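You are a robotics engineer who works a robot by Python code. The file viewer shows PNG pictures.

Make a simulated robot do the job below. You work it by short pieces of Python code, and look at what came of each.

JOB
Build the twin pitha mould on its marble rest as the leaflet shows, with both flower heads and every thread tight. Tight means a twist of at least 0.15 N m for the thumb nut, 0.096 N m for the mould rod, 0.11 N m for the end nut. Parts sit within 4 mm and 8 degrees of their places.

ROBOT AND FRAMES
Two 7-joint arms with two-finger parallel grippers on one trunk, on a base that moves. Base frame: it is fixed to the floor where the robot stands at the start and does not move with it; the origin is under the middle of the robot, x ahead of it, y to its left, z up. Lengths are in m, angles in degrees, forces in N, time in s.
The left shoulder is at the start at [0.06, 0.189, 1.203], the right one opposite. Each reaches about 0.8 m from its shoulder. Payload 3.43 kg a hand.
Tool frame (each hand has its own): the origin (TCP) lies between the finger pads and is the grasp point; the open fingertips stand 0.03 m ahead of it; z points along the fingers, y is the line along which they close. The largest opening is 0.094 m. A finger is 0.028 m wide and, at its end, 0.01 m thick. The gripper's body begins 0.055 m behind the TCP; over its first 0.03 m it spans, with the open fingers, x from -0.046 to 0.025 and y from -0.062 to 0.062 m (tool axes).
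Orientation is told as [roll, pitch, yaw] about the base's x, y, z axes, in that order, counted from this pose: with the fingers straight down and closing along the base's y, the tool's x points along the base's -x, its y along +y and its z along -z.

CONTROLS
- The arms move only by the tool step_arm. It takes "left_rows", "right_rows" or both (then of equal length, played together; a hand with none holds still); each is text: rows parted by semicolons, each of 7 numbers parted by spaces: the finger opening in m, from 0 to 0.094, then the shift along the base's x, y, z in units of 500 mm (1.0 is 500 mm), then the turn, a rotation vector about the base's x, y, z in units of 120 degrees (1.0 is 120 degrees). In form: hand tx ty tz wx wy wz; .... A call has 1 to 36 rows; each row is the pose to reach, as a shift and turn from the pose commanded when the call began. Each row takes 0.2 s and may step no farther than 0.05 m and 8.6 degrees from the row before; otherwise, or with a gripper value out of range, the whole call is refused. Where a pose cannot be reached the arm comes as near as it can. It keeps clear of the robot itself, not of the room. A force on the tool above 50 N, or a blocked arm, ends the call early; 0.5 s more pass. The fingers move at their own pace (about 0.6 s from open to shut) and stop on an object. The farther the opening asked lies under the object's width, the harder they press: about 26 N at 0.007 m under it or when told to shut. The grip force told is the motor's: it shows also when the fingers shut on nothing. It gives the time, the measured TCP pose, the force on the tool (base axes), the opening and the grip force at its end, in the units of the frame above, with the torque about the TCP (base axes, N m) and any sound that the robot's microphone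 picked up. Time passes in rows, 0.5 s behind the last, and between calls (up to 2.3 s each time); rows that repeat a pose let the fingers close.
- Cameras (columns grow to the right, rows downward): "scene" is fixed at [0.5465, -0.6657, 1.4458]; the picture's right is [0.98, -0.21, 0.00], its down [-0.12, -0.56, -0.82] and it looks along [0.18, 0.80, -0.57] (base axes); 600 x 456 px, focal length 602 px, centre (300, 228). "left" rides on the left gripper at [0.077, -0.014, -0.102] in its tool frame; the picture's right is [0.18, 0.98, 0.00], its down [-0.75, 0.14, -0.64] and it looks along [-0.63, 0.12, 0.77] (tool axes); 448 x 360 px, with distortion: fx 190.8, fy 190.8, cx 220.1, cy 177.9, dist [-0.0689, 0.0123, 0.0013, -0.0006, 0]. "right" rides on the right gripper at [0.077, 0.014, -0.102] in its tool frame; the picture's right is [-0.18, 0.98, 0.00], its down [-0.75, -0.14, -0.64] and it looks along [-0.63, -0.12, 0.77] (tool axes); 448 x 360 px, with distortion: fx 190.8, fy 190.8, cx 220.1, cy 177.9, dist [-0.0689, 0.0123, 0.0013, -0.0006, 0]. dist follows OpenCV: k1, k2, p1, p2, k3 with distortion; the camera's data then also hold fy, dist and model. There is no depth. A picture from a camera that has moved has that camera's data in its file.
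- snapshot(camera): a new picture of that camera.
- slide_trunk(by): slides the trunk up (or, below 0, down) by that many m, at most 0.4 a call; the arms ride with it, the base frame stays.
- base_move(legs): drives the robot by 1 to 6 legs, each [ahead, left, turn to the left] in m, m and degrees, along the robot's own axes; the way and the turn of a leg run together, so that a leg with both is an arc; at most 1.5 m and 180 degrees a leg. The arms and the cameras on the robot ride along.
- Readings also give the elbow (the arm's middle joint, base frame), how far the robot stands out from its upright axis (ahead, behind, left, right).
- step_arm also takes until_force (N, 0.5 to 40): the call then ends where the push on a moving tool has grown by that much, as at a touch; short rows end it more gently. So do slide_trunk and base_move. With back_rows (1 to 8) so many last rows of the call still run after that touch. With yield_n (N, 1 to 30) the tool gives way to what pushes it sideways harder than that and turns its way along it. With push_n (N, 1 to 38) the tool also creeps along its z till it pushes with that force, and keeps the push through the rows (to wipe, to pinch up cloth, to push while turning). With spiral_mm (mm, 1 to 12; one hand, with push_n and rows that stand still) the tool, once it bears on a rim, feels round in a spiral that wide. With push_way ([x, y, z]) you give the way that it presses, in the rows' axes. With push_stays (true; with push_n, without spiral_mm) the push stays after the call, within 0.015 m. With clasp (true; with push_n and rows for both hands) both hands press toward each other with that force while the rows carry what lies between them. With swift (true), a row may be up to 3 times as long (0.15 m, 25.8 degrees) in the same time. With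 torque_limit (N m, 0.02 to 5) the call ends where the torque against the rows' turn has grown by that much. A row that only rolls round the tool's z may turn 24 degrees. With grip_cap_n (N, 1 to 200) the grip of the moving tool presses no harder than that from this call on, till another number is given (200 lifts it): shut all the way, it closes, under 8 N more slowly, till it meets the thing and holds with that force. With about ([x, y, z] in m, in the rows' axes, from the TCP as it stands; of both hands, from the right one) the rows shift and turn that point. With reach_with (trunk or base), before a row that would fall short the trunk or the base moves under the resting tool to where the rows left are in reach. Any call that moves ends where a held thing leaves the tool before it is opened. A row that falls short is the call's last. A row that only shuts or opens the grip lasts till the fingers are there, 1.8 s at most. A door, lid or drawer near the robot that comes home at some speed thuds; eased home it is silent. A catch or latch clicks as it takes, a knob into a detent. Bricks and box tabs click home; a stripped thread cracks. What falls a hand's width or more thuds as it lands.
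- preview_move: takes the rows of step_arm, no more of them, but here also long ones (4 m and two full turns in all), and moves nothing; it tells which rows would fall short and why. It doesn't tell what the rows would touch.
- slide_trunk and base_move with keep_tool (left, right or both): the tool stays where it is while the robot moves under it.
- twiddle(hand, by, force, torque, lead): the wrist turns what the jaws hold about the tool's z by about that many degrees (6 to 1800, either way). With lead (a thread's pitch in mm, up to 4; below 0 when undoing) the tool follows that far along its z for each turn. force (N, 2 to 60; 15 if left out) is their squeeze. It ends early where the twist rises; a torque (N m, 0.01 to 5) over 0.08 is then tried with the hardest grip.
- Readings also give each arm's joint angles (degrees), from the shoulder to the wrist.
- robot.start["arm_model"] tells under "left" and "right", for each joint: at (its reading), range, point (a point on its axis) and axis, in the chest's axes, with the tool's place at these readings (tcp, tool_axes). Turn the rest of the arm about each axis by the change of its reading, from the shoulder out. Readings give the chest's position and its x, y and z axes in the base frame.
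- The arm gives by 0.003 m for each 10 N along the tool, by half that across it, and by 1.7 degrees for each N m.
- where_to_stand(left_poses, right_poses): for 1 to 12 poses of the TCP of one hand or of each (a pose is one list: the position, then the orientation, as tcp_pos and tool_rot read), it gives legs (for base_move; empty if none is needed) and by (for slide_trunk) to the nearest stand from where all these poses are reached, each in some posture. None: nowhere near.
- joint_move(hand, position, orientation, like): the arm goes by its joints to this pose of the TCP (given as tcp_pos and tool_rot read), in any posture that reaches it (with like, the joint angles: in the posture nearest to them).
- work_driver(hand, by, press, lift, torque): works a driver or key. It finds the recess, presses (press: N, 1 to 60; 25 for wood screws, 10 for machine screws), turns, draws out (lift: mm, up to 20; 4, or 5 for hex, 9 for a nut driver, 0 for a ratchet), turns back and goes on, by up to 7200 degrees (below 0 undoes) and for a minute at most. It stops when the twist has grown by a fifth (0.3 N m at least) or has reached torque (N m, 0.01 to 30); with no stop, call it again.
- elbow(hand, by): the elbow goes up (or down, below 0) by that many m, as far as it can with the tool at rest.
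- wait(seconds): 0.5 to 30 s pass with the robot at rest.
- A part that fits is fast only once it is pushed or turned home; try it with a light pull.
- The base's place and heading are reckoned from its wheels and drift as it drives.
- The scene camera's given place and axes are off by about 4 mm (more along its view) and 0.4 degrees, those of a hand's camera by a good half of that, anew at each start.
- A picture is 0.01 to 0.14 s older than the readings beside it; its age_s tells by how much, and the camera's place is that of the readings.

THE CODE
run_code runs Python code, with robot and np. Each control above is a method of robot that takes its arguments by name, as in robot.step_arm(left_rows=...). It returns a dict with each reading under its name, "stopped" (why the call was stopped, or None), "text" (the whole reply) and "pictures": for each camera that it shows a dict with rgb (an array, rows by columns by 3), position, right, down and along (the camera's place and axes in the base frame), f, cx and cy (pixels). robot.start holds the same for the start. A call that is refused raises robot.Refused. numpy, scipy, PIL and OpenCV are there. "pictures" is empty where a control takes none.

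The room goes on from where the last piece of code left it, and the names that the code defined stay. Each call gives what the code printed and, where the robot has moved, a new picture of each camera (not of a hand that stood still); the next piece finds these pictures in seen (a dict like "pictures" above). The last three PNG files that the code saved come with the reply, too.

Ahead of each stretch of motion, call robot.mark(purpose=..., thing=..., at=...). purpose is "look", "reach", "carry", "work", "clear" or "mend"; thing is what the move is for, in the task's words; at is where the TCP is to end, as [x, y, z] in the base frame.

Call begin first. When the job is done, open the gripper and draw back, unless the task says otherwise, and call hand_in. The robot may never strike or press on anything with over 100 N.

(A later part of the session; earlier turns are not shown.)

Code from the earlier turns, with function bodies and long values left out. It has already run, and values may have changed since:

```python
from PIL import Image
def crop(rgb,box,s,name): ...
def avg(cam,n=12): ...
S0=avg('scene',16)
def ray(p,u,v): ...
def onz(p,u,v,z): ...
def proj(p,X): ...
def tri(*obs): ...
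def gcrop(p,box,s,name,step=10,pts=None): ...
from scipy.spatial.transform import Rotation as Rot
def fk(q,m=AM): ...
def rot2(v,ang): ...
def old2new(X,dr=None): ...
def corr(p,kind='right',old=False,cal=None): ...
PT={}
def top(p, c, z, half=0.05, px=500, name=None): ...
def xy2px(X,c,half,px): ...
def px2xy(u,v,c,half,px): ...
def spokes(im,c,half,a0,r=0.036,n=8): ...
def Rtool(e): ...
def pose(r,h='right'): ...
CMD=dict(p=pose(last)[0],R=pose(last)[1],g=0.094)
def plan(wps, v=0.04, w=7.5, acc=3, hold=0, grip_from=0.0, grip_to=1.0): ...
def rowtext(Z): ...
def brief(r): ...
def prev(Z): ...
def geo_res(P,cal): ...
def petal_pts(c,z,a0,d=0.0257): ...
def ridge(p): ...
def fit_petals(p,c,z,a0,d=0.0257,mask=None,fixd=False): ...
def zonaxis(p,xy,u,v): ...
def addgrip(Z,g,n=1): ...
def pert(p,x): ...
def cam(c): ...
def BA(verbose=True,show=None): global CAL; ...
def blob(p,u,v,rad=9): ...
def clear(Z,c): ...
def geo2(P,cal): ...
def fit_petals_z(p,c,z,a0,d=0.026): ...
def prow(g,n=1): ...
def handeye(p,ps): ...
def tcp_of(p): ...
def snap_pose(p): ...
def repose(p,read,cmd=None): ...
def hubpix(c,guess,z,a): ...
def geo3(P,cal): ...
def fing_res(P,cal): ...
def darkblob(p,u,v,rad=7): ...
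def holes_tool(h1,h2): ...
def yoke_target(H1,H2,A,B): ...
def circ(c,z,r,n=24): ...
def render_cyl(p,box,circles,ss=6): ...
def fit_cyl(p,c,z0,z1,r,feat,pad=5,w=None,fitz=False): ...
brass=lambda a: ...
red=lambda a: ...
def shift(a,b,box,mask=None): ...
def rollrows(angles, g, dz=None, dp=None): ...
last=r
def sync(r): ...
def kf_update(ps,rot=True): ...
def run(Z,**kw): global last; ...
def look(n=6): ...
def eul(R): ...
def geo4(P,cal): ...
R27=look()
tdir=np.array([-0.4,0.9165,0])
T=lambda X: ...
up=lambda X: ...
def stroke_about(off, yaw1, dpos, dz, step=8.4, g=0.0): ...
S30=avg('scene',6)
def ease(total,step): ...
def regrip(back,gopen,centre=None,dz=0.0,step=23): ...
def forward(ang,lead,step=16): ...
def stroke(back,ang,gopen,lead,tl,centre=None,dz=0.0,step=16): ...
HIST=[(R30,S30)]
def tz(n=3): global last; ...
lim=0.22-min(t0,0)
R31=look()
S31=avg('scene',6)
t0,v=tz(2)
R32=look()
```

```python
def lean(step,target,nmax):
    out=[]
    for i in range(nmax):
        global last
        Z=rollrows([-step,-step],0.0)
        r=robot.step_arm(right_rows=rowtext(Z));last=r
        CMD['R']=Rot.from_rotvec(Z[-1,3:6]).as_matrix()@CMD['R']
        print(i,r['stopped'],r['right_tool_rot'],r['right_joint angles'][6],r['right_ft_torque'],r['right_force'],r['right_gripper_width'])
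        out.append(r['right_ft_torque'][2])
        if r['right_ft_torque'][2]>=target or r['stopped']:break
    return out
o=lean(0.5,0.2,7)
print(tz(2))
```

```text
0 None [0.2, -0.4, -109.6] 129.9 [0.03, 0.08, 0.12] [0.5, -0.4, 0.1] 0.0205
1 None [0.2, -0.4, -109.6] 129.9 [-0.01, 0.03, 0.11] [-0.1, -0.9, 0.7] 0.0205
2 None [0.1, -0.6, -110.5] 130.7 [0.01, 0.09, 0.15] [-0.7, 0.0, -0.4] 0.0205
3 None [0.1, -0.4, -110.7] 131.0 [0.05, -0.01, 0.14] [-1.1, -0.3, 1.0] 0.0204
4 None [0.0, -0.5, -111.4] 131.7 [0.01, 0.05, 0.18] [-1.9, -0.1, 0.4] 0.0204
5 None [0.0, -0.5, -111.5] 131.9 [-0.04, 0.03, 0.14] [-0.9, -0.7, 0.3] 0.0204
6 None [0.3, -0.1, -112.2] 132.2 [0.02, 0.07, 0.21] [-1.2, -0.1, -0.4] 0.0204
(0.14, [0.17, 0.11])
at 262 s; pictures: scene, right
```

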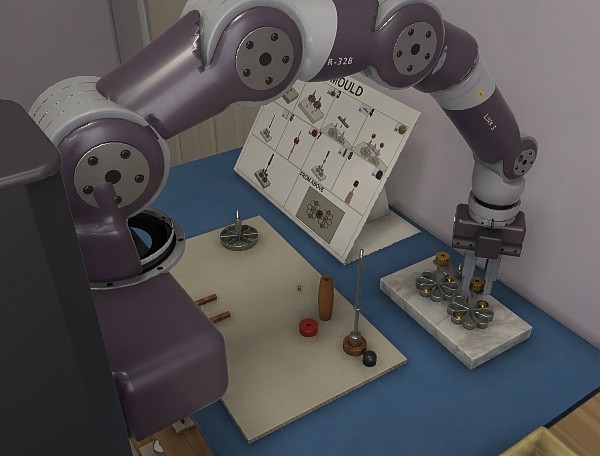

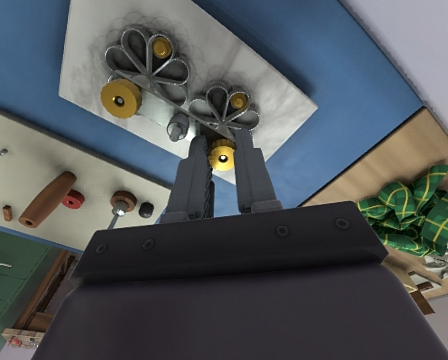

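```python
robot.mark(purpose='work',thing='thumb nut',at=[0.9415,0.008,0.874])
r=run(regrip(135,0.029,centre=(0.9416,0.0080),dz=0.003))
R33=look();t0,v=tz(2);print(t0,v)
r=run(rollrows(-4*np.arange(1,34),0.0),torque_limit=round(0.21-t0,3))
print(tz(2))
R34=look();S34=avg('scene',6)
Image.fromarray(np.hstack([np.array(gcrop(h,(190,115,255,175),11,None,step=5)) for h in (R33,R34)])).save('a.png')
gcrop(S34,(445,255,505,335),12,'b.png',step=5)
```

```text
t 265.9 stopped None pos [0.9412, 0.0081, 0.8748] rot [-0.8, 0.0, 22.6] F [0.7, -0.2, 2.4] T [-0.01, 0.0, 0.03] w 0.021 gf 25.5 q [97.2, 62.2, 20.9, 55.2, -0.9, 41.5, -2.0] chest z 1.2026
    {"right joints allow a turn about the tool's z of": [170.0, -170.0]}
0.035 [0.04, 0.03]
t 268.3 stopped stopped in row 5 (right hand): the torque grew by the amount asked; the commanded pose is now the measured one pos [0.9417, 0.0082, 0.8744] rot [-0.7, 0.3, 8.9] F [0.1, 0.0, 0.7] T [0.07, -0.02, -0.05] w 0.0205 gf 25.9 q [97.3, 62.7, 20.6, 54.7, -0.9, 42.3, 11.8] chest z 1.2025
    {"right joints allow a turn about the tool's z of": [160.0, -180.0], 'stopped in row 5 (right hand)': 'the torque grew by the amount asked; the commanded pose is now the measured one'}
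(-0.04, [-0.03, -0.05])
at 269 s; pictures: scene, right, a.png, b.png
```

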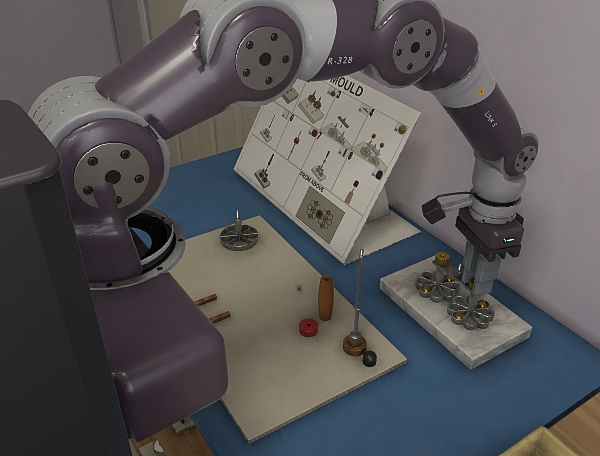

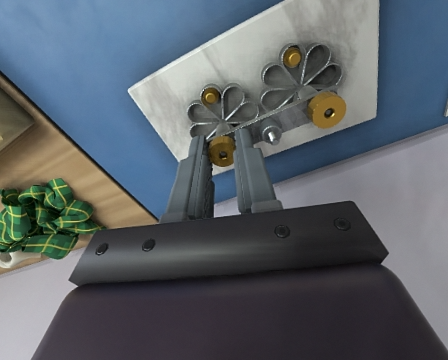

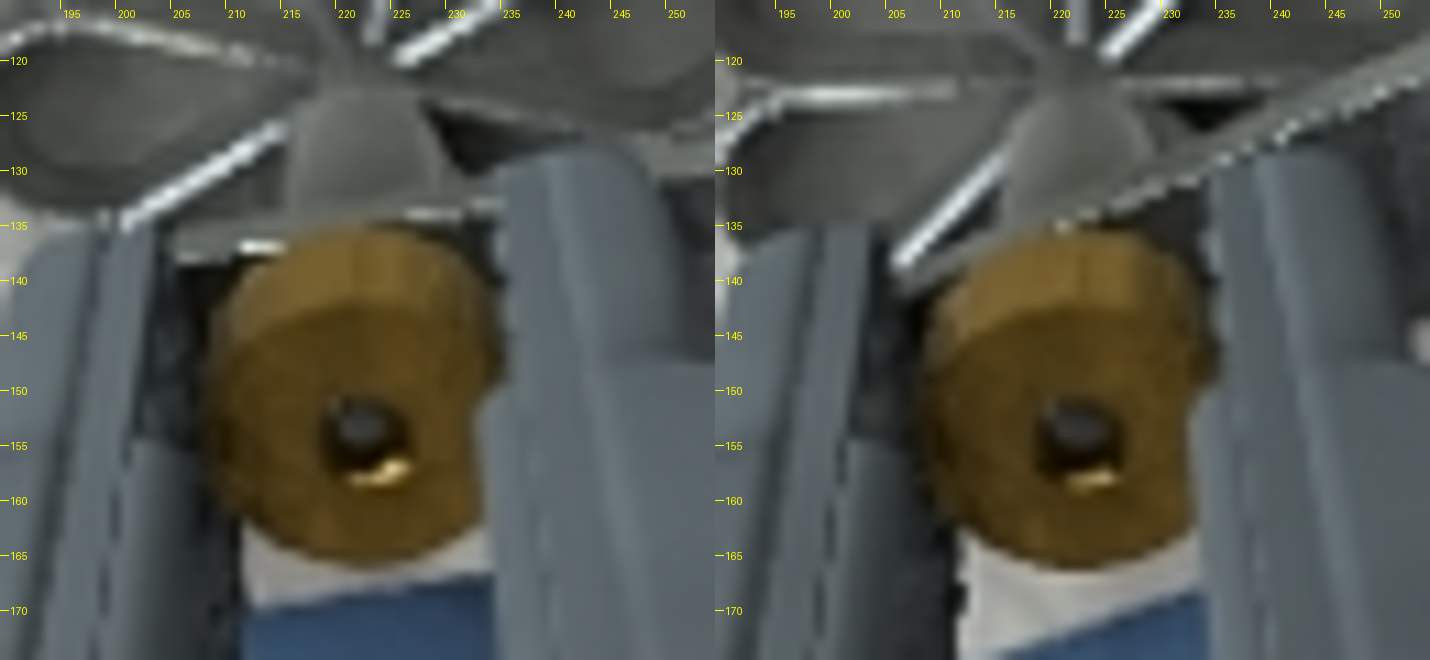

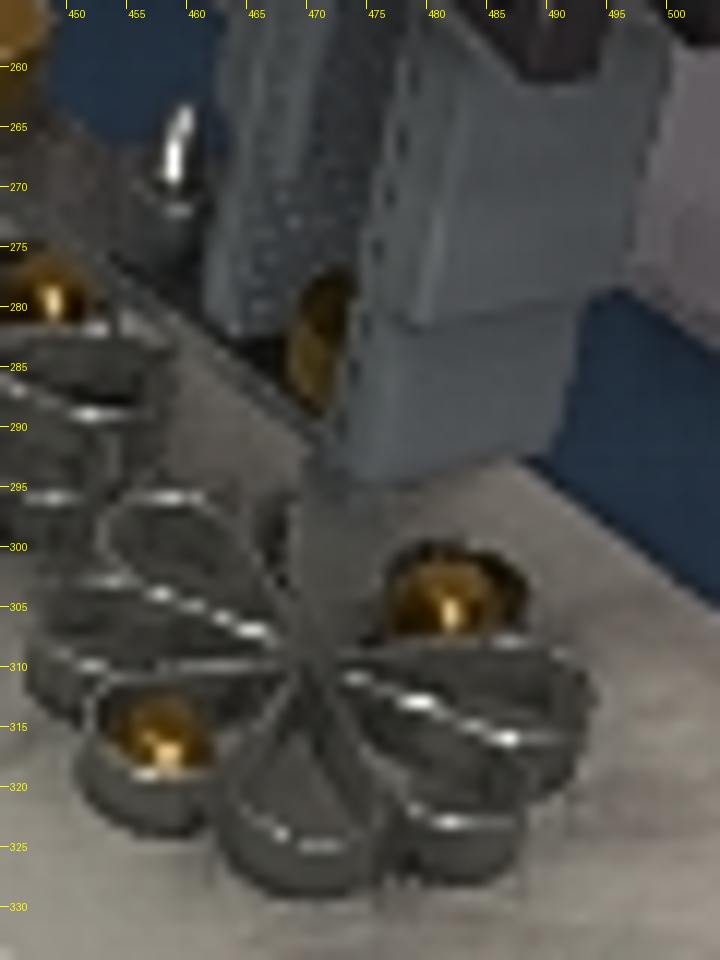

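```python
c=CMD['p'].copy()
robot.mark(purpose='clear',thing='thumb nut',at=[float(c[0]),float(c[1]),float(c[2])+0.165])
r=run(prow(0.030))
r=robot.slide_trunk(by=0.165);last=r;brief(r);sync(r)
R35=look();S35=avg('scene',6)
print(CMD['p'],eul(CMD['R']))
gcrop(S35,(405,235,510,335),10,'a.png')
gcrop(HIST[-1][0],(0,95,100,200),11,'b.png')
gcrop(R27,(345,75,448,200),9,'c.png')
```

```text
t 269.9 stopped None pos [0.9421, 0.0081, 0.8755] rot [-0.8, 0.3, 8.8] F [0.4, -0.5, -0.2] T [0.06, -0.02, 0.03] w 0.0298 gf 0.2 q [97.2, 62.7, 20.7, 54.8, -0.9, 42.3, 11.9] chest z 1.2025
    {'right_mean force': [0.18, 0.36, 0.18], "right joints allow a turn about the tool's z of": [160.0, -180.0]}
t 272.6 stopped None pos [0.9426, 0.0076, 1.0382] rot [-0.8, 0.3, 8.8] F [0.3, 0.3, -0.8] T [0.03, -0.02, 0.0] w 0.0298 gf 0.2 q [97.2, 63.0, 20.2, 54.9, -0.9, 42.2, 11.8] chest z 1.3667
[0.9422 0.009  1.0382] [-0.791   0.3177  8.8248]
at 273 s; pictures: scene, right, left, a.png, b.png, c.png
```

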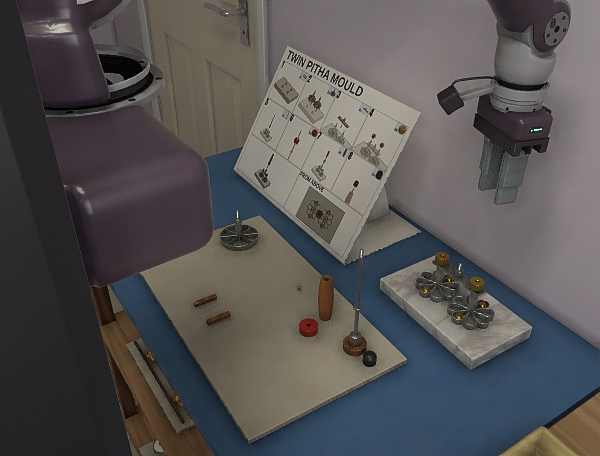

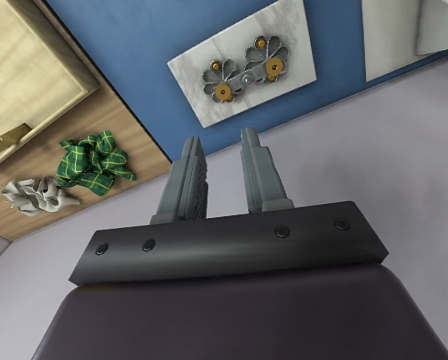

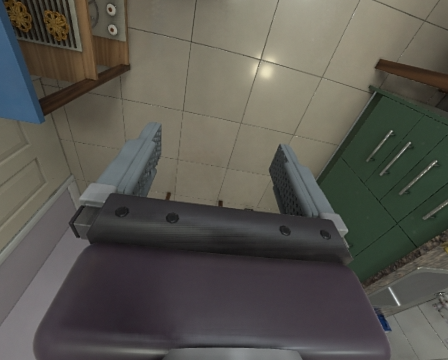

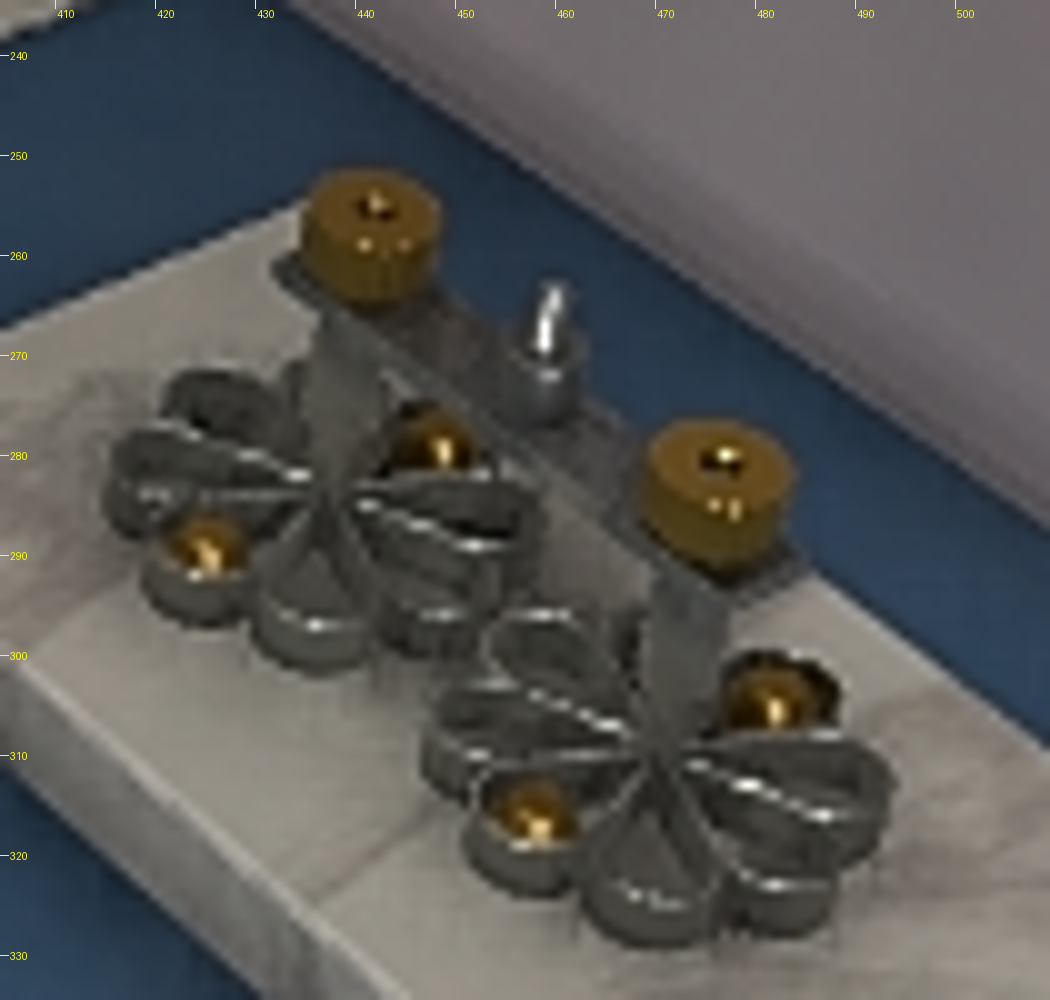

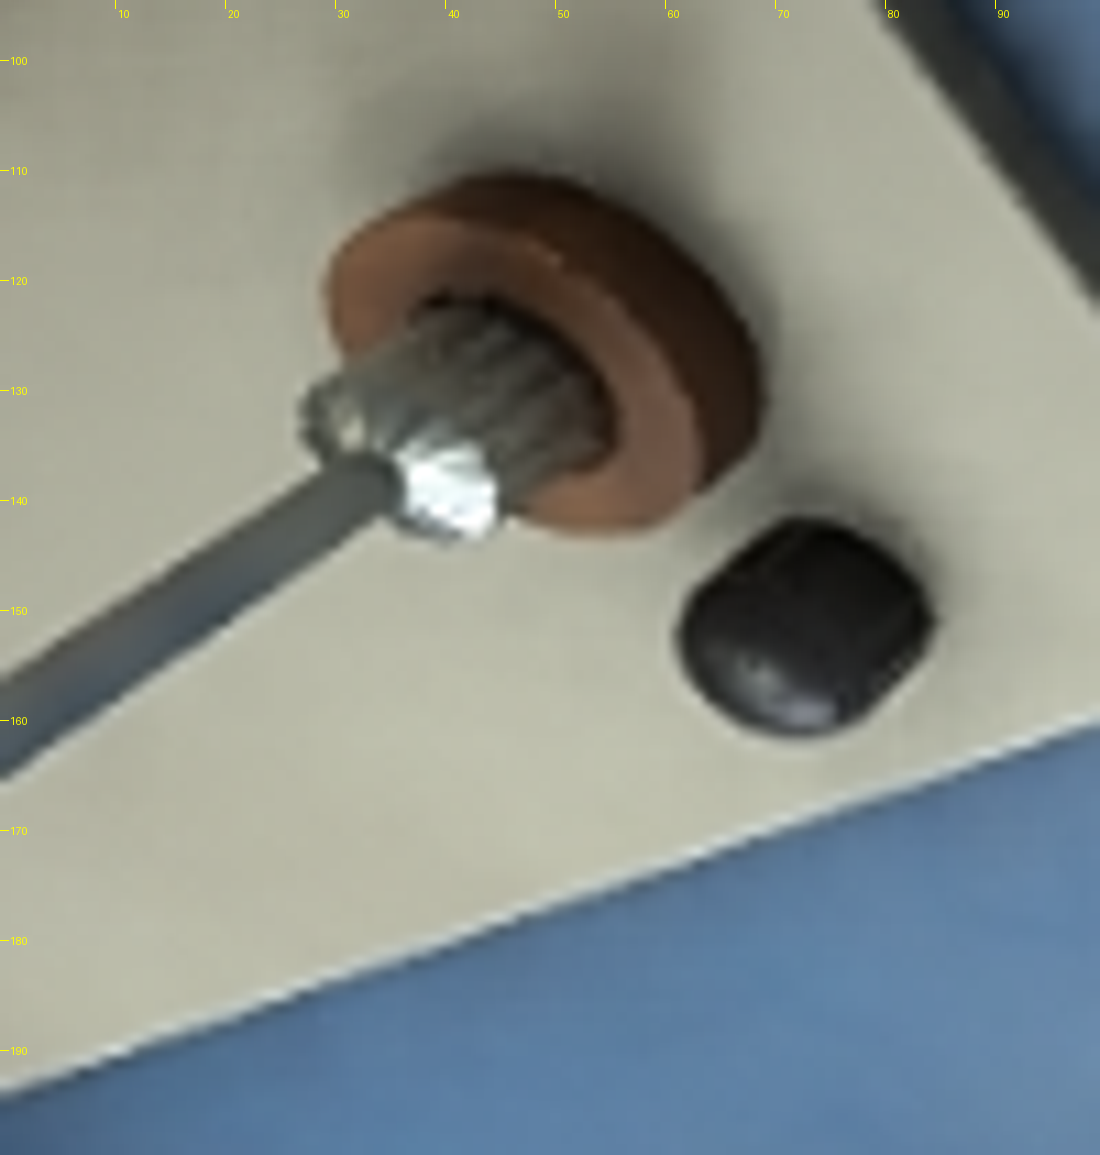

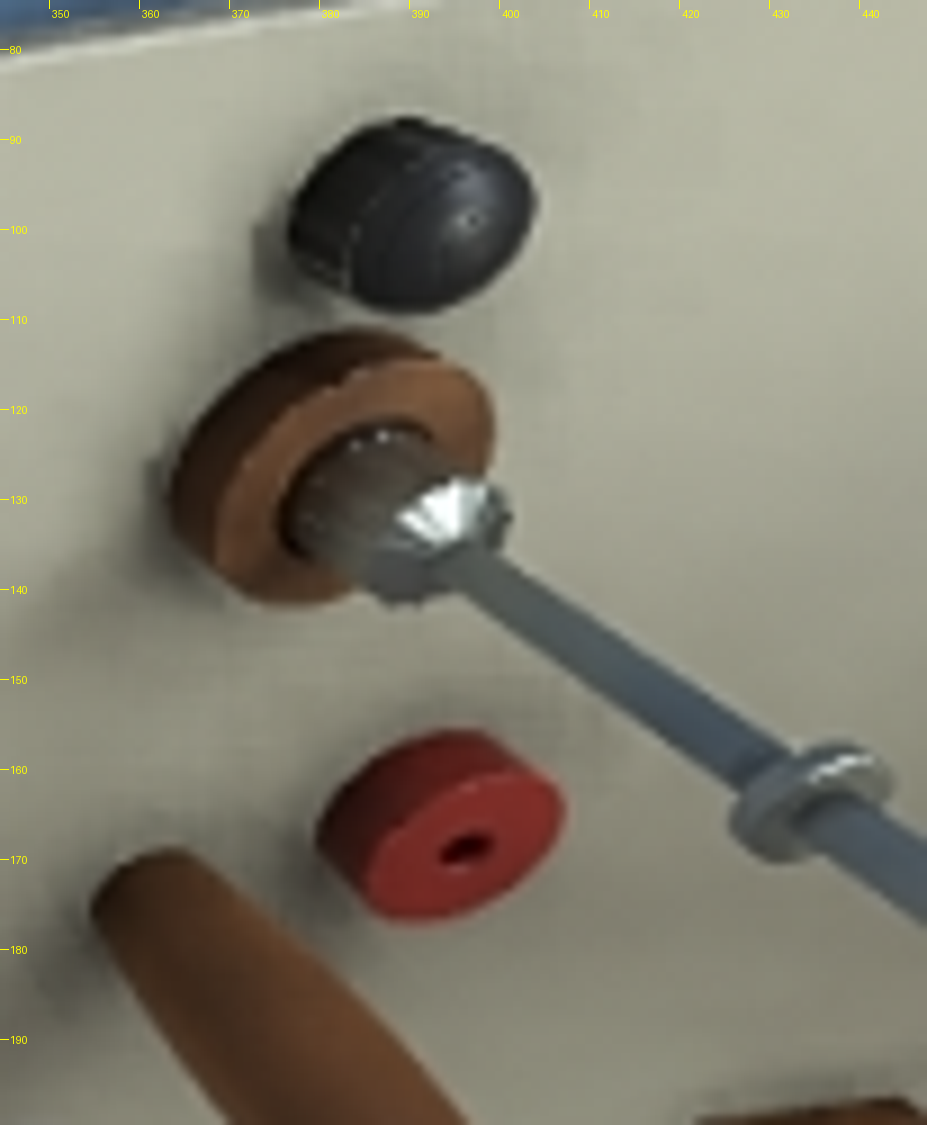

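```python
Sc=cam('S');p34=corr(R34);p35=corr(R35)
hA_=darkblob(R34,222.3,154.7,6);print(hA_)
print('nutA',tri((Sc,476.2+.5,280.2+.5),(p34,222.4+.5,154.7+.5)))
print('nutB',tri((Sc,441.8+.5,254.7+.5),(p34,*(np.array(darkblob(R34,328,113,8)[0])+.5))))
rod=PT['rodtip']
def overlay(p,prof,c): return proj(p,np.vstack([circ(c,z,r,16) for z,r in prof]))-.5
prof=[(0.9559,0.0025),(0.943,0.0033),(0.853,0.007),(0.85,0.007),(0.799,0.009),(0.783,0.009),(0.782,0.0175)]
en=(0.7575,-0.0555)
ims=[]
gcrop(S0,(335,240,385,375),9,'a.png',pts=overlay(Sc,prof,rod),step=5)
gcrop(R27,(355,80,448,185),10,'b.png',pts=overlay(corr(R27),prof,rod))
gcrop(R31,(0,165,150,360),6,'c.png',pts=overlay(corr(R31),prof,rod))
dark=lambda a:np.clip((110-a.mean(2))/45,0,1)
for nm,q in (('R27',corr(R27)),('H',corr(HIST[-1][0])),('R31',corr(R31))):
    print(nm,proj(q,np.array([en[0],en[1],0.78])))
print(tri((corr(R27),390.5,99),(corr(HIST[-1][0]),73,152),(Sc,369.8,358.5),(cam('R2'),209.5,203.5)))
```

```text
((np.float64(222.5266524520256), np.float64(155.38159648187633)), np.float64(6.109159856727393))
nutA (array([0.9411, 0.0081, 0.8547]), [0.0, 0.0])
nutB (array([0.9093, 0.0736, 0.8575]), [0.2, 0.2])
R27 [[400.0221  98.7186]]
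H [[ 66.0657 155.4184]]
R31 [[128.0326 206.2824]]
(array([ 0.7645, -0.0521,  0.7758]), [0.4, 0.6, 0.4, 0.7])
at 273 s; pictures: a.png, b.png, c.png
```

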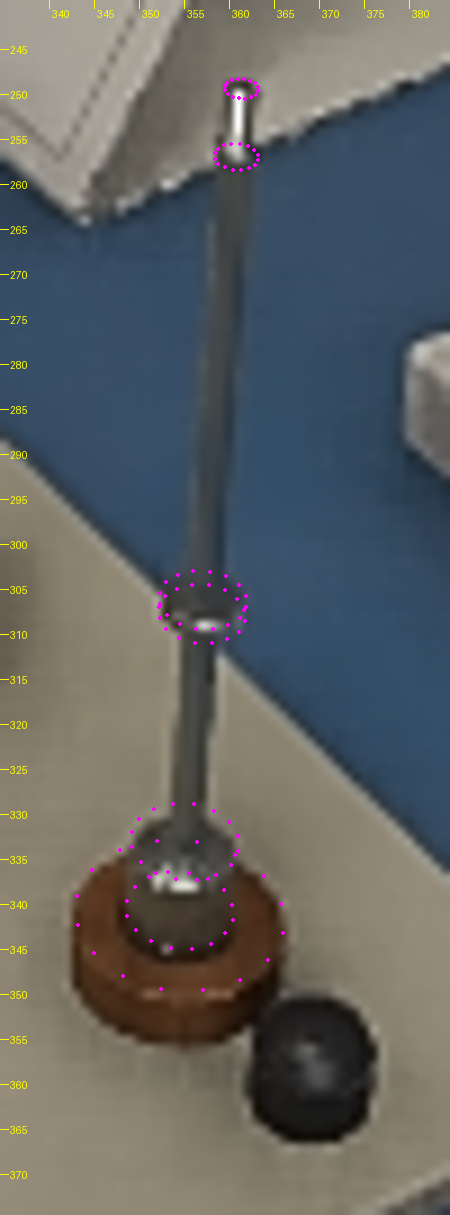

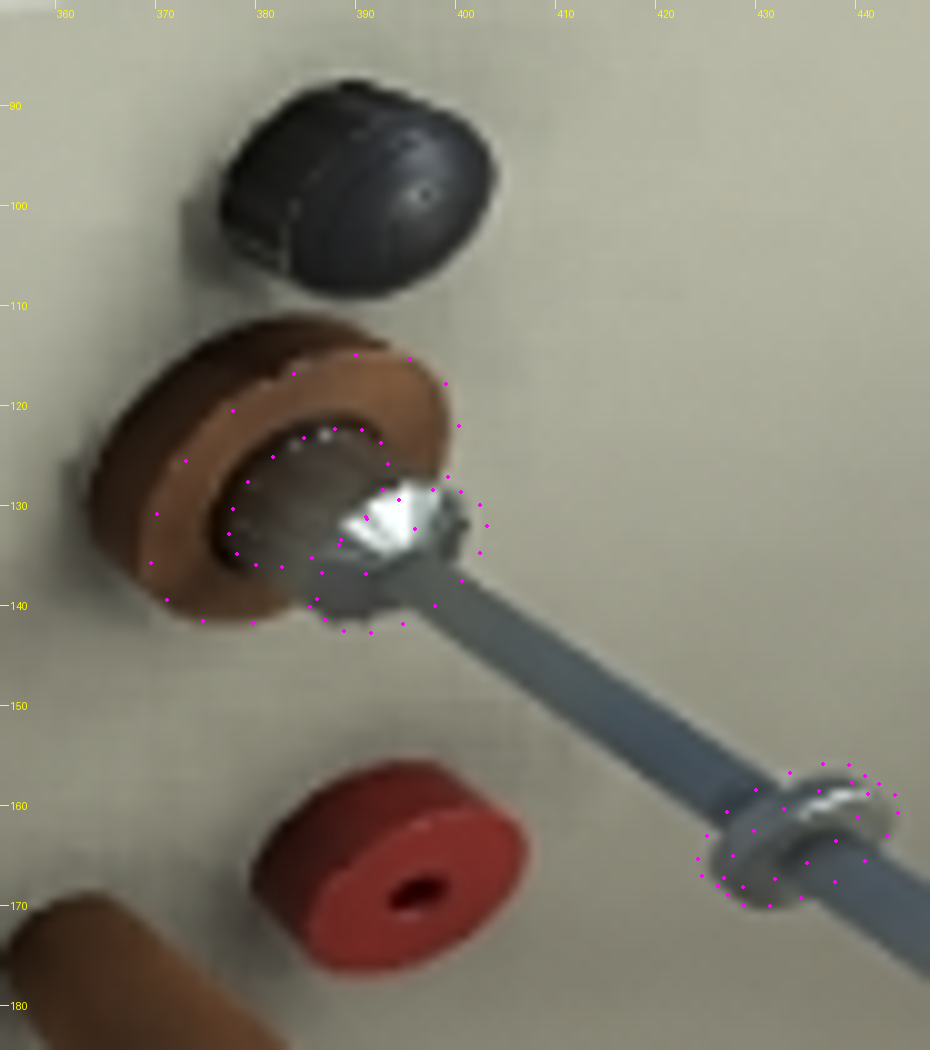

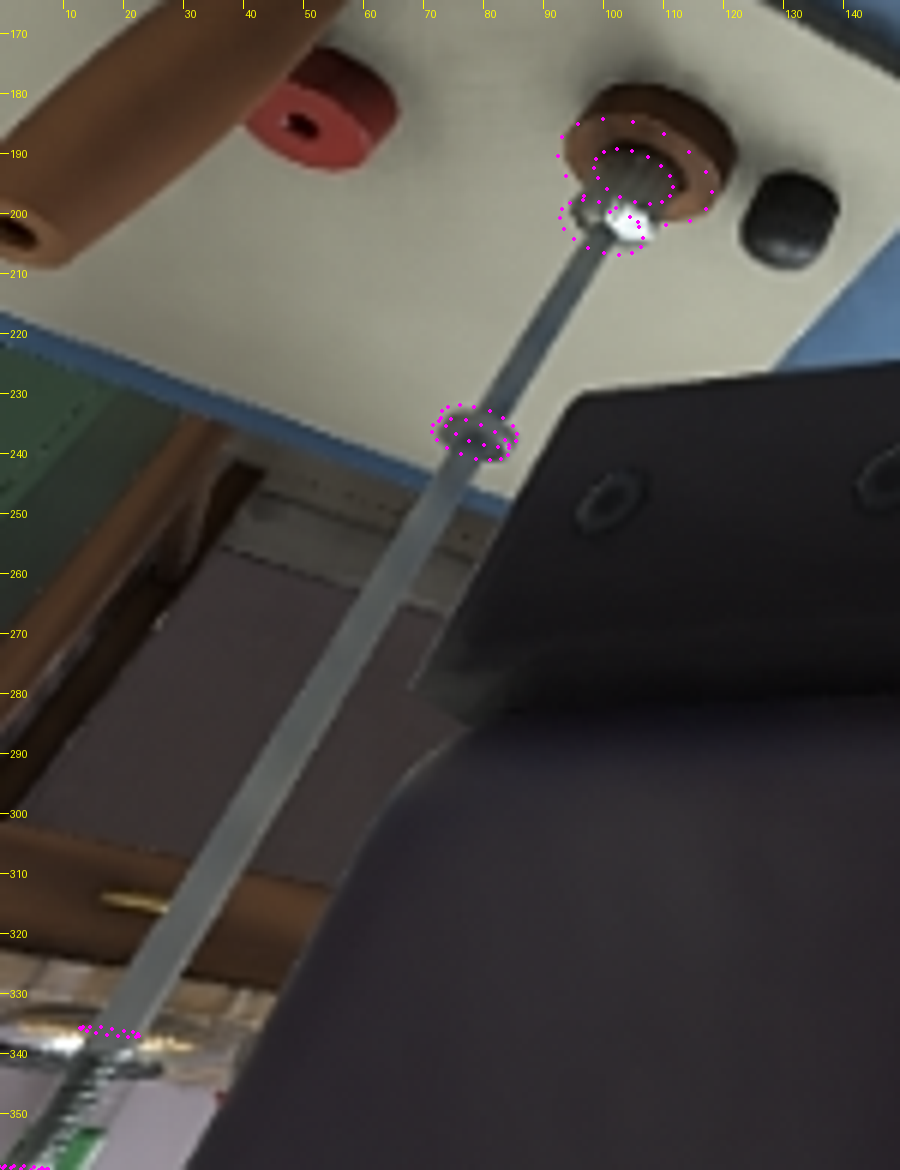

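```python
print(zonaxis(Sc,(0.9416,0.008),476.2,280.2),zonaxis(Sc,(0.9111,0.0776),441.8,254.7))
gR=np.array([0.7490,-0.0209,0.925]);yawR=70
robot.mark(purpose='reach',thing='mould rod',at=gR.tolist())
Z=plan([((0.80,-0.013,1.03),55,0.03),((gR[0],gR[1],0.997),yawR,0.03),(gR,yawR,0.022)],v=0.03,w=7,hold=2);Z=addgrip(Z,0)
print(Z[:,:3]);prev(Z)
r=run(Z)
R36=look();S36=avg('scene',6)
print(CMD['p'],eul(R36['tcp'][1]))
gcrop(R36,(170,60,280,225),7,'a.png',pts=overlay(corr(R36),[(0.796,0.00875),(0.782,0.0175),(0.853,0.0068)],rod))
gcrop(S36,(325,225,395,375),7,'b.png',pts=overlay(Sc,[(0.796,0.00875),(0.853,0.0068)],rod))
```

```text
(np.float64(0.8546), np.float64(0.3)) (np.float64(0.8542), np.float64(0.1))
[[ 0.9359  0.008   1.0382]
 [ 0.9231  0.006   1.038 ]
 [ 0.9036  0.003   1.0376]
 [ 0.8835 -0.0001  1.0368]
 [ 0.863  -0.0033  1.0357]
 [ 0.8421 -0.0065  1.0342]
 [ 0.821  -0.0098  1.0323]
 [ 0.7995 -0.0131  1.0299]
 [ 0.7773 -0.0165  1.0228]
 [ 0.755  -0.02    1.0083]
 [ 0.749  -0.0209  0.9817]
 [ 0.749  -0.0209  0.9534]
 [ 0.749  -0.0209  0.9345]
 [ 0.749  -0.0209  0.925 ]
 [ 0.749  -0.0209  0.925 ]
 [ 0.749  -0.0209  0.925 ]
 [ 0.749  -0.0209  0.925 ]]
17 rows: every row is in reach
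t 276.3 stopped None pos [0.7477, -0.0228, 0.9259] rot [-0.1, -0.1, 70.1] F [0.6, 0.0, 0.3] T [0.0, -0.16, -0.01] w 0.005 gf 25.9 q [90.9, 52.7, 47.6, 78.6, 2.8, 0.9, -46.6] chest z 1.3667
    {'right_mean force': [0.28, 0.03, -0.38], "right joints allow a turn about the tool's z of": [360.0, -290.0]}
[ 0.7475 -0.0223  0.9254] [-0.0798 -0.1004 70.1048]
at 276 s; pictures: scene, right, a.png, b.png
```

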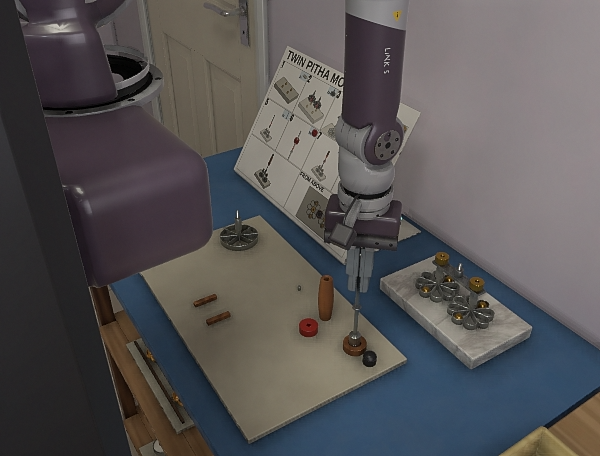

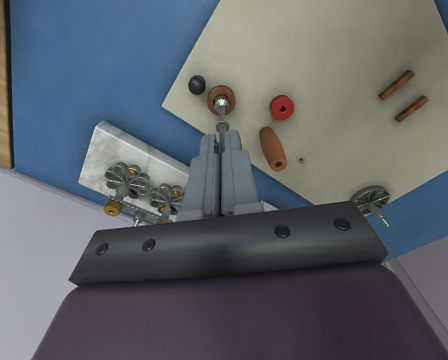

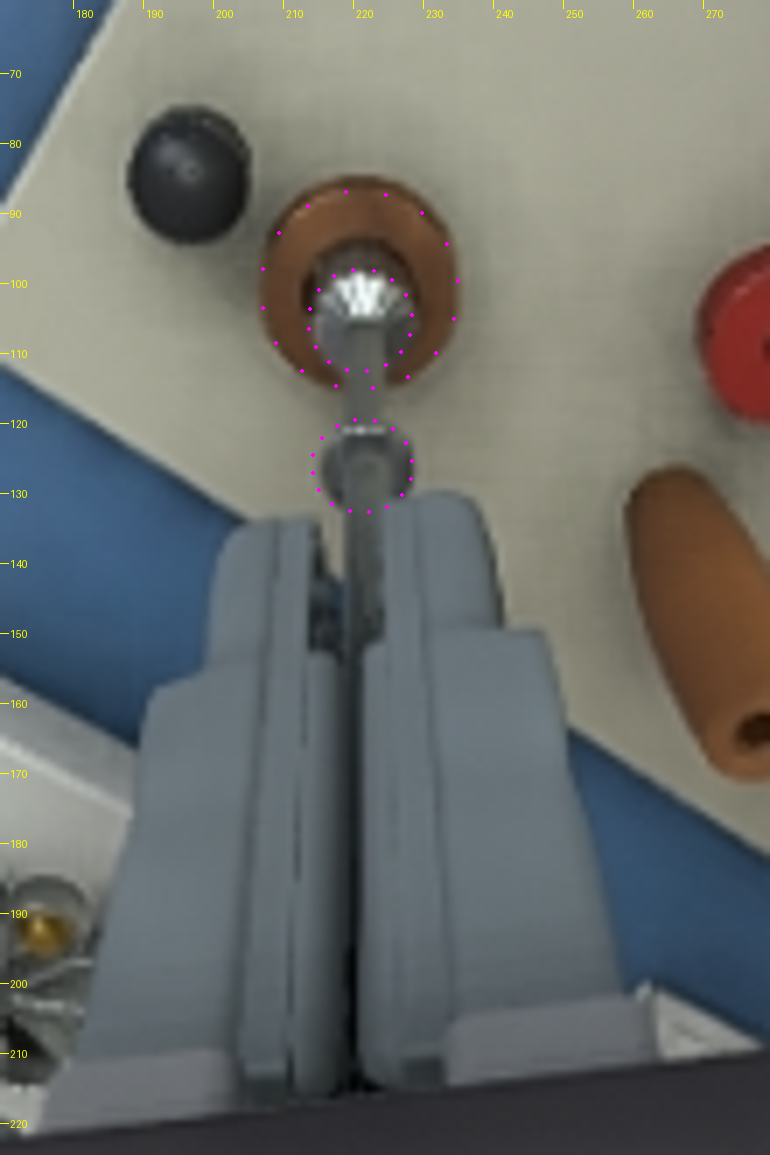

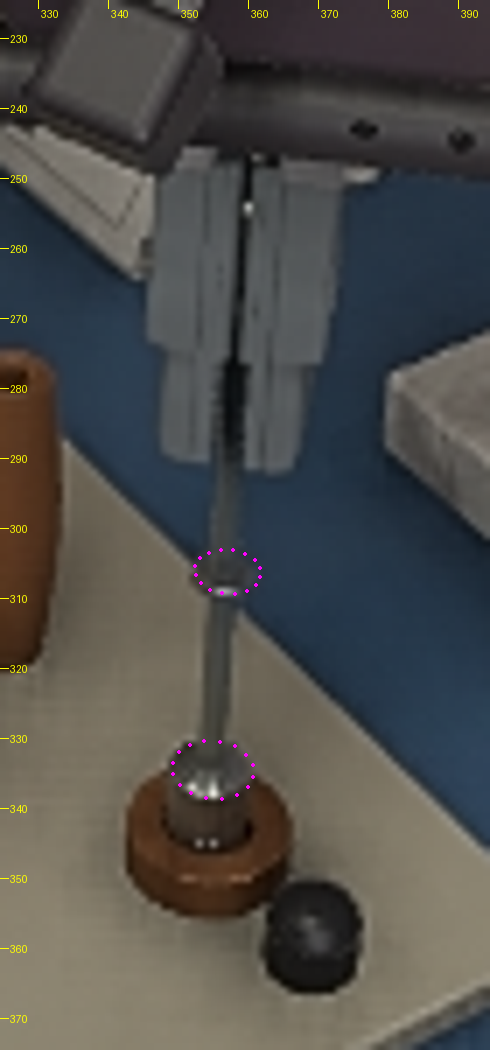

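```python
gcrop(R34,(250,115,295,160),16,'b.png',step=5,pts=overlay(p34,[(0.8525,0.007),(0.862,0.0028)],(0.9262,0.043)))
tp,tR=R36['tcp']
offR=tR.T@(np.array([rod[0],rod[1],0.768])-tp);print(offR)
yS=np.array([0.9262,0.043,0.862]);yawP=113.6
tRr=yS-Rtool([0,0,yawP])@np.array([offR[0],offR[1],0]);print(tRr)
robot.mark(purpose='carry',thing='mould rod',at=[float(tRr[0]),float(tRr[1]),1.013])
c=CMD['p'].copy()
Z=plan([((c[0],c[1],0.955),None,0),((0.785,-0.008,1.015),85,0),((0.875,0.024,1.045),105,0),((tRr[0],tRr[1],1.027),yawP,0)],v=0.03,w=6,hold=2)
Z[:3,:2]=c[:2]
print(Z[:,:3]);prev(Z)
r=run(Z)
R37=look();S37=avg('scene',6)
tp,tR=R37['tcp'];print(tp,eul(tR),tp+tR@offR)
sk=tp+tR@offR
gcrop(R37,(175,60,270,150),12,'a.png',pts=np.vstack([overlay(corr(R37),[(sk[2]+0.028,0.00875)],sk),proj(corr(R37),np.array([PT['p3t'],PT['p4t'],PT['p1t'],PT['p2t']]))-.5]))
gcrop(S37,(430,205,500,295),12,'c.png',pts=np.vstack([overlay(Sc,[(sk[2]+0.028,0.00875),(sk[2],0.00875)],sk),proj(Sc,yS)-.5]))
```

```text
[-0.0015 -0.0006  0.1574]
[0.9262 0.0414 0.862 ]
[[ 0.7475 -0.0223  0.9346]
 [ 0.7475 -0.0223  0.9531]
 [ 0.7475 -0.0223  0.9794]
 [ 0.7676 -0.0146  0.9987]
 [ 0.7825 -0.0089  1.0131]
 [ 0.8021 -0.0017  1.0251]
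 [ 0.8259  0.0068  1.0353]
 [ 0.8511  0.0157  1.0424]
 [ 0.8771  0.0247  1.045 ]
 [ 0.9026  0.0334  1.0391]
 [ 0.9186  0.0388  1.0314]
 [ 0.9262  0.0414  1.027 ]
 [ 0.9262  0.0414  1.027 ]
 [ 0.9262  0.0414  1.027 ]]
14 rows: every row is in reach
t 279.4 stopped None pos [0.9284, 0.0416, 1.0291] rot [0.4, 0.1, 113.8] F [0.9, -0.2, -1.5] T [-0.06, -0.03, -0.01] w 0.005 gf 26.2 q [93.4, 63.6, 22.5, 52.2, 0.0, 42.0, -90.0] chest z 1.3667
    {'right_mean force': [-0.04, -0.27, -0.42], "right joints allow a turn about the tool's z of": [260.0, -80.0]}
[0.927  0.0415 1.0285] [  0.3652   0.0732 113.8201] [0.9261 0.0426 0.8711]
at 279 s; pictures: scene, right, b.png, a.png, c.png
```

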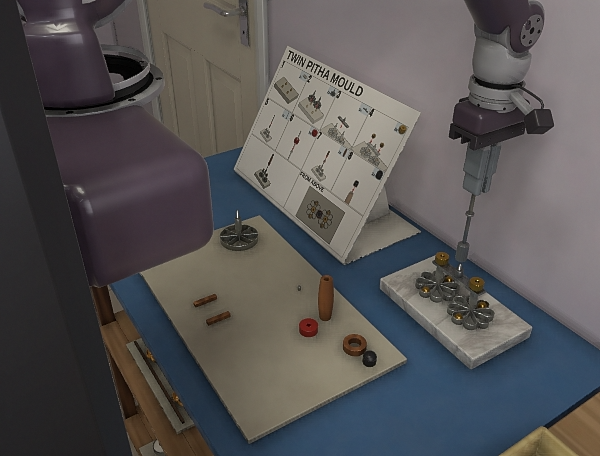

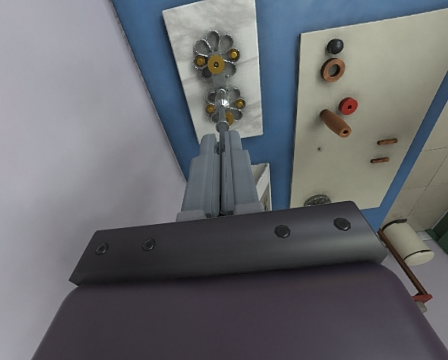

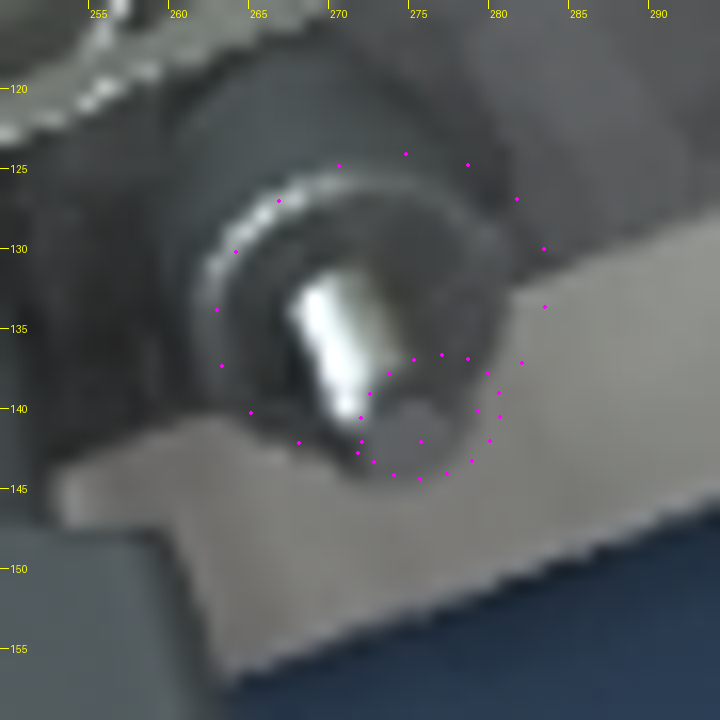

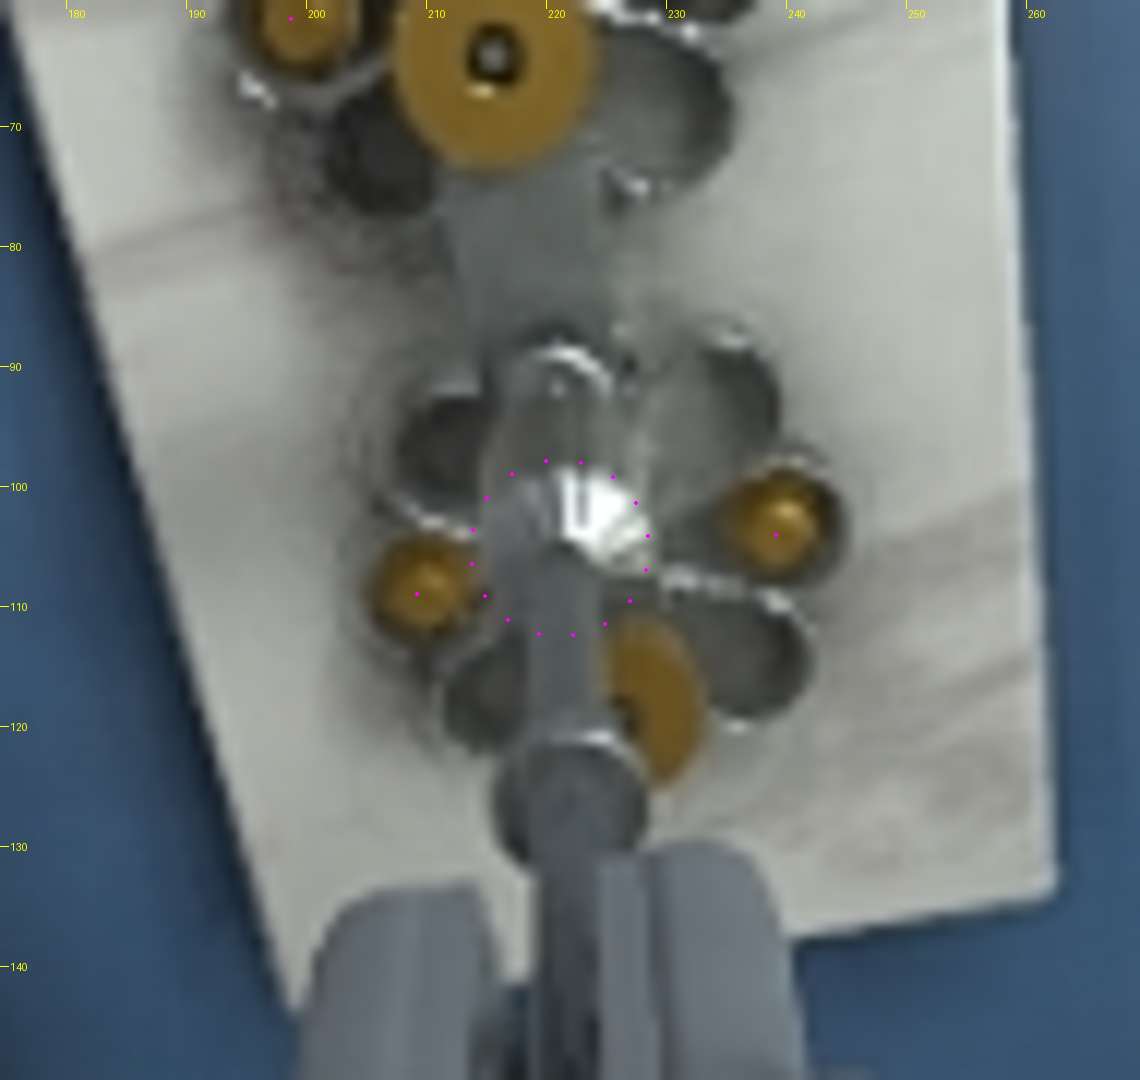

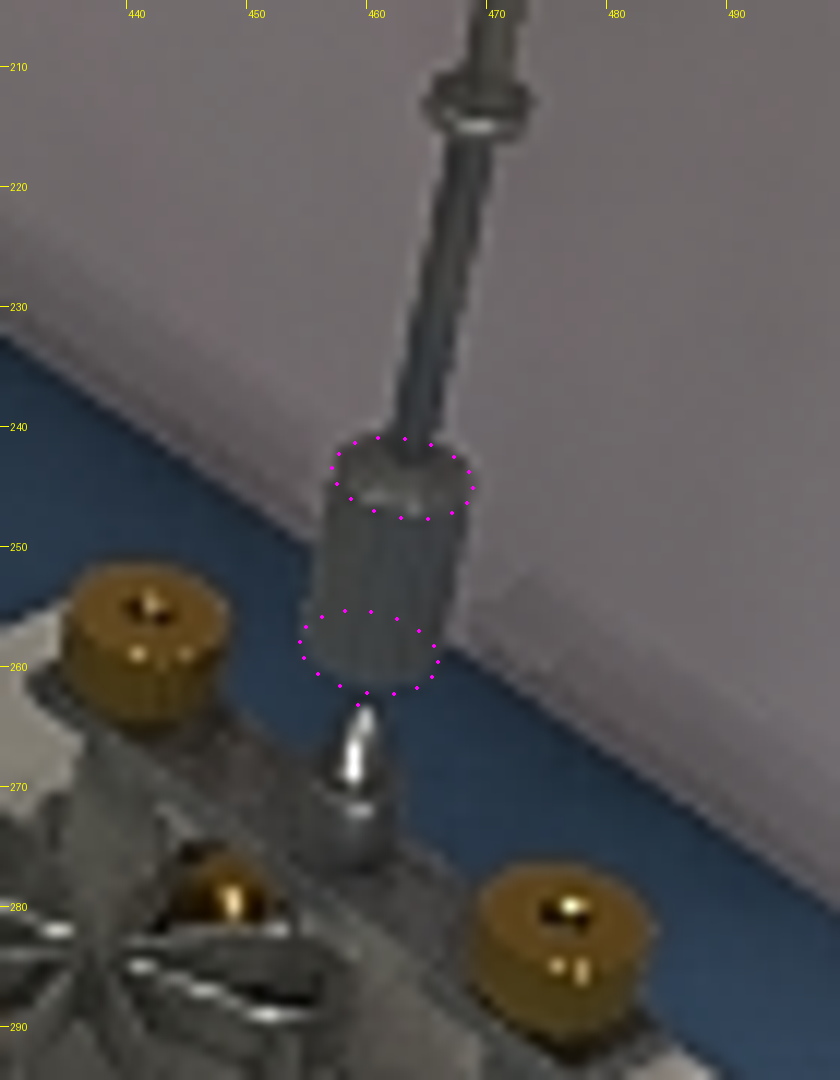

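```python
def ridge_on(p,u,v,z): return onz(p,u+.5,v+.5,z)
nA=ridge_on(p34,222.4,154.7,0.8544);hb_=darkblob(R34,328,113,8)[0];nB=ridge_on(p34,*hb_,0.8544);st=ridge_on(p34,274.5,141.8,0.862);bs=ridge_on(p34,271.5,134.6,0.8528)
print(nA,nB,st,bs,np.linalg.norm(nA-nB),st-(nA+nB)/2)
p=corr(R37)
a=ridge_on(p,215.6,64.1,0.8520);b=ridge_on(p,226.3,119.3,0.8544);print(a,b,(a+b)/2,np.linalg.norm((a-b)[:2]))
print('boss rim',ridge_on(p,220.9,88.6,0.8525)+tdir*0.0066)
print('socket',ridge_on(p,221.7,105.4,sk[2]+0.028),'collar',ridge_on(p,221.9,126.3,sk[2]+0.085),'tcp',tp)
print('pegs',ridge_on(p,239.6,103.3,0.7966)-PT['p1t'],ridge_on(p,209.8,108.5,0.7966)-PT['p2t'])
lat=np.array([np.cos(np.radians(-29)),np.sin(np.radians(-29)),0])
print('scene lateral: stud',ridge_on(Sc,460.0,263.7,0.862)@lat,ridge_on(Sc,458.7,270.5,0.851)@lat,'socket',ridge_on(Sc,460.5,258.3,sk[2]+0.001)@lat,ridge_on(Sc,463.0,244.4,sk[2]+0.028)@lat)
gcrop(S37,(448,236,474,282),24,'a.png',step=2)
gcrop(R37,(208,82,236,116),32,'b.png',step=2)
```

```text
[0.9413 0.0081 0.8544] [0.9106 0.0753 0.8544] [0.9271 0.0419 0.862 ] [0.9267 0.0418 0.8528] 0.07385930659783606 [0.0011 0.0002 0.0076]
[0.941  0.0082 0.852 ] [0.9096 0.0758 0.8544] [0.9253 0.042  0.8532] 0.07451879701990725
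boss rim [0.9248 0.0417 0.8525]
socket [0.9254 0.0425 0.8991] collar [0.926  0.043  0.9561] tcp [0.927  0.0415 1.0285]
pegs [-0.0004 -0.0015  0.    ] [-0.0008 -0.0011  0.0001]
scene lateral: stud 0.7903807216763278 0.7905337539514943 socket 0.789549700007824 0.7892642018980053
at 279 s; pictures: a.png, b.png
```

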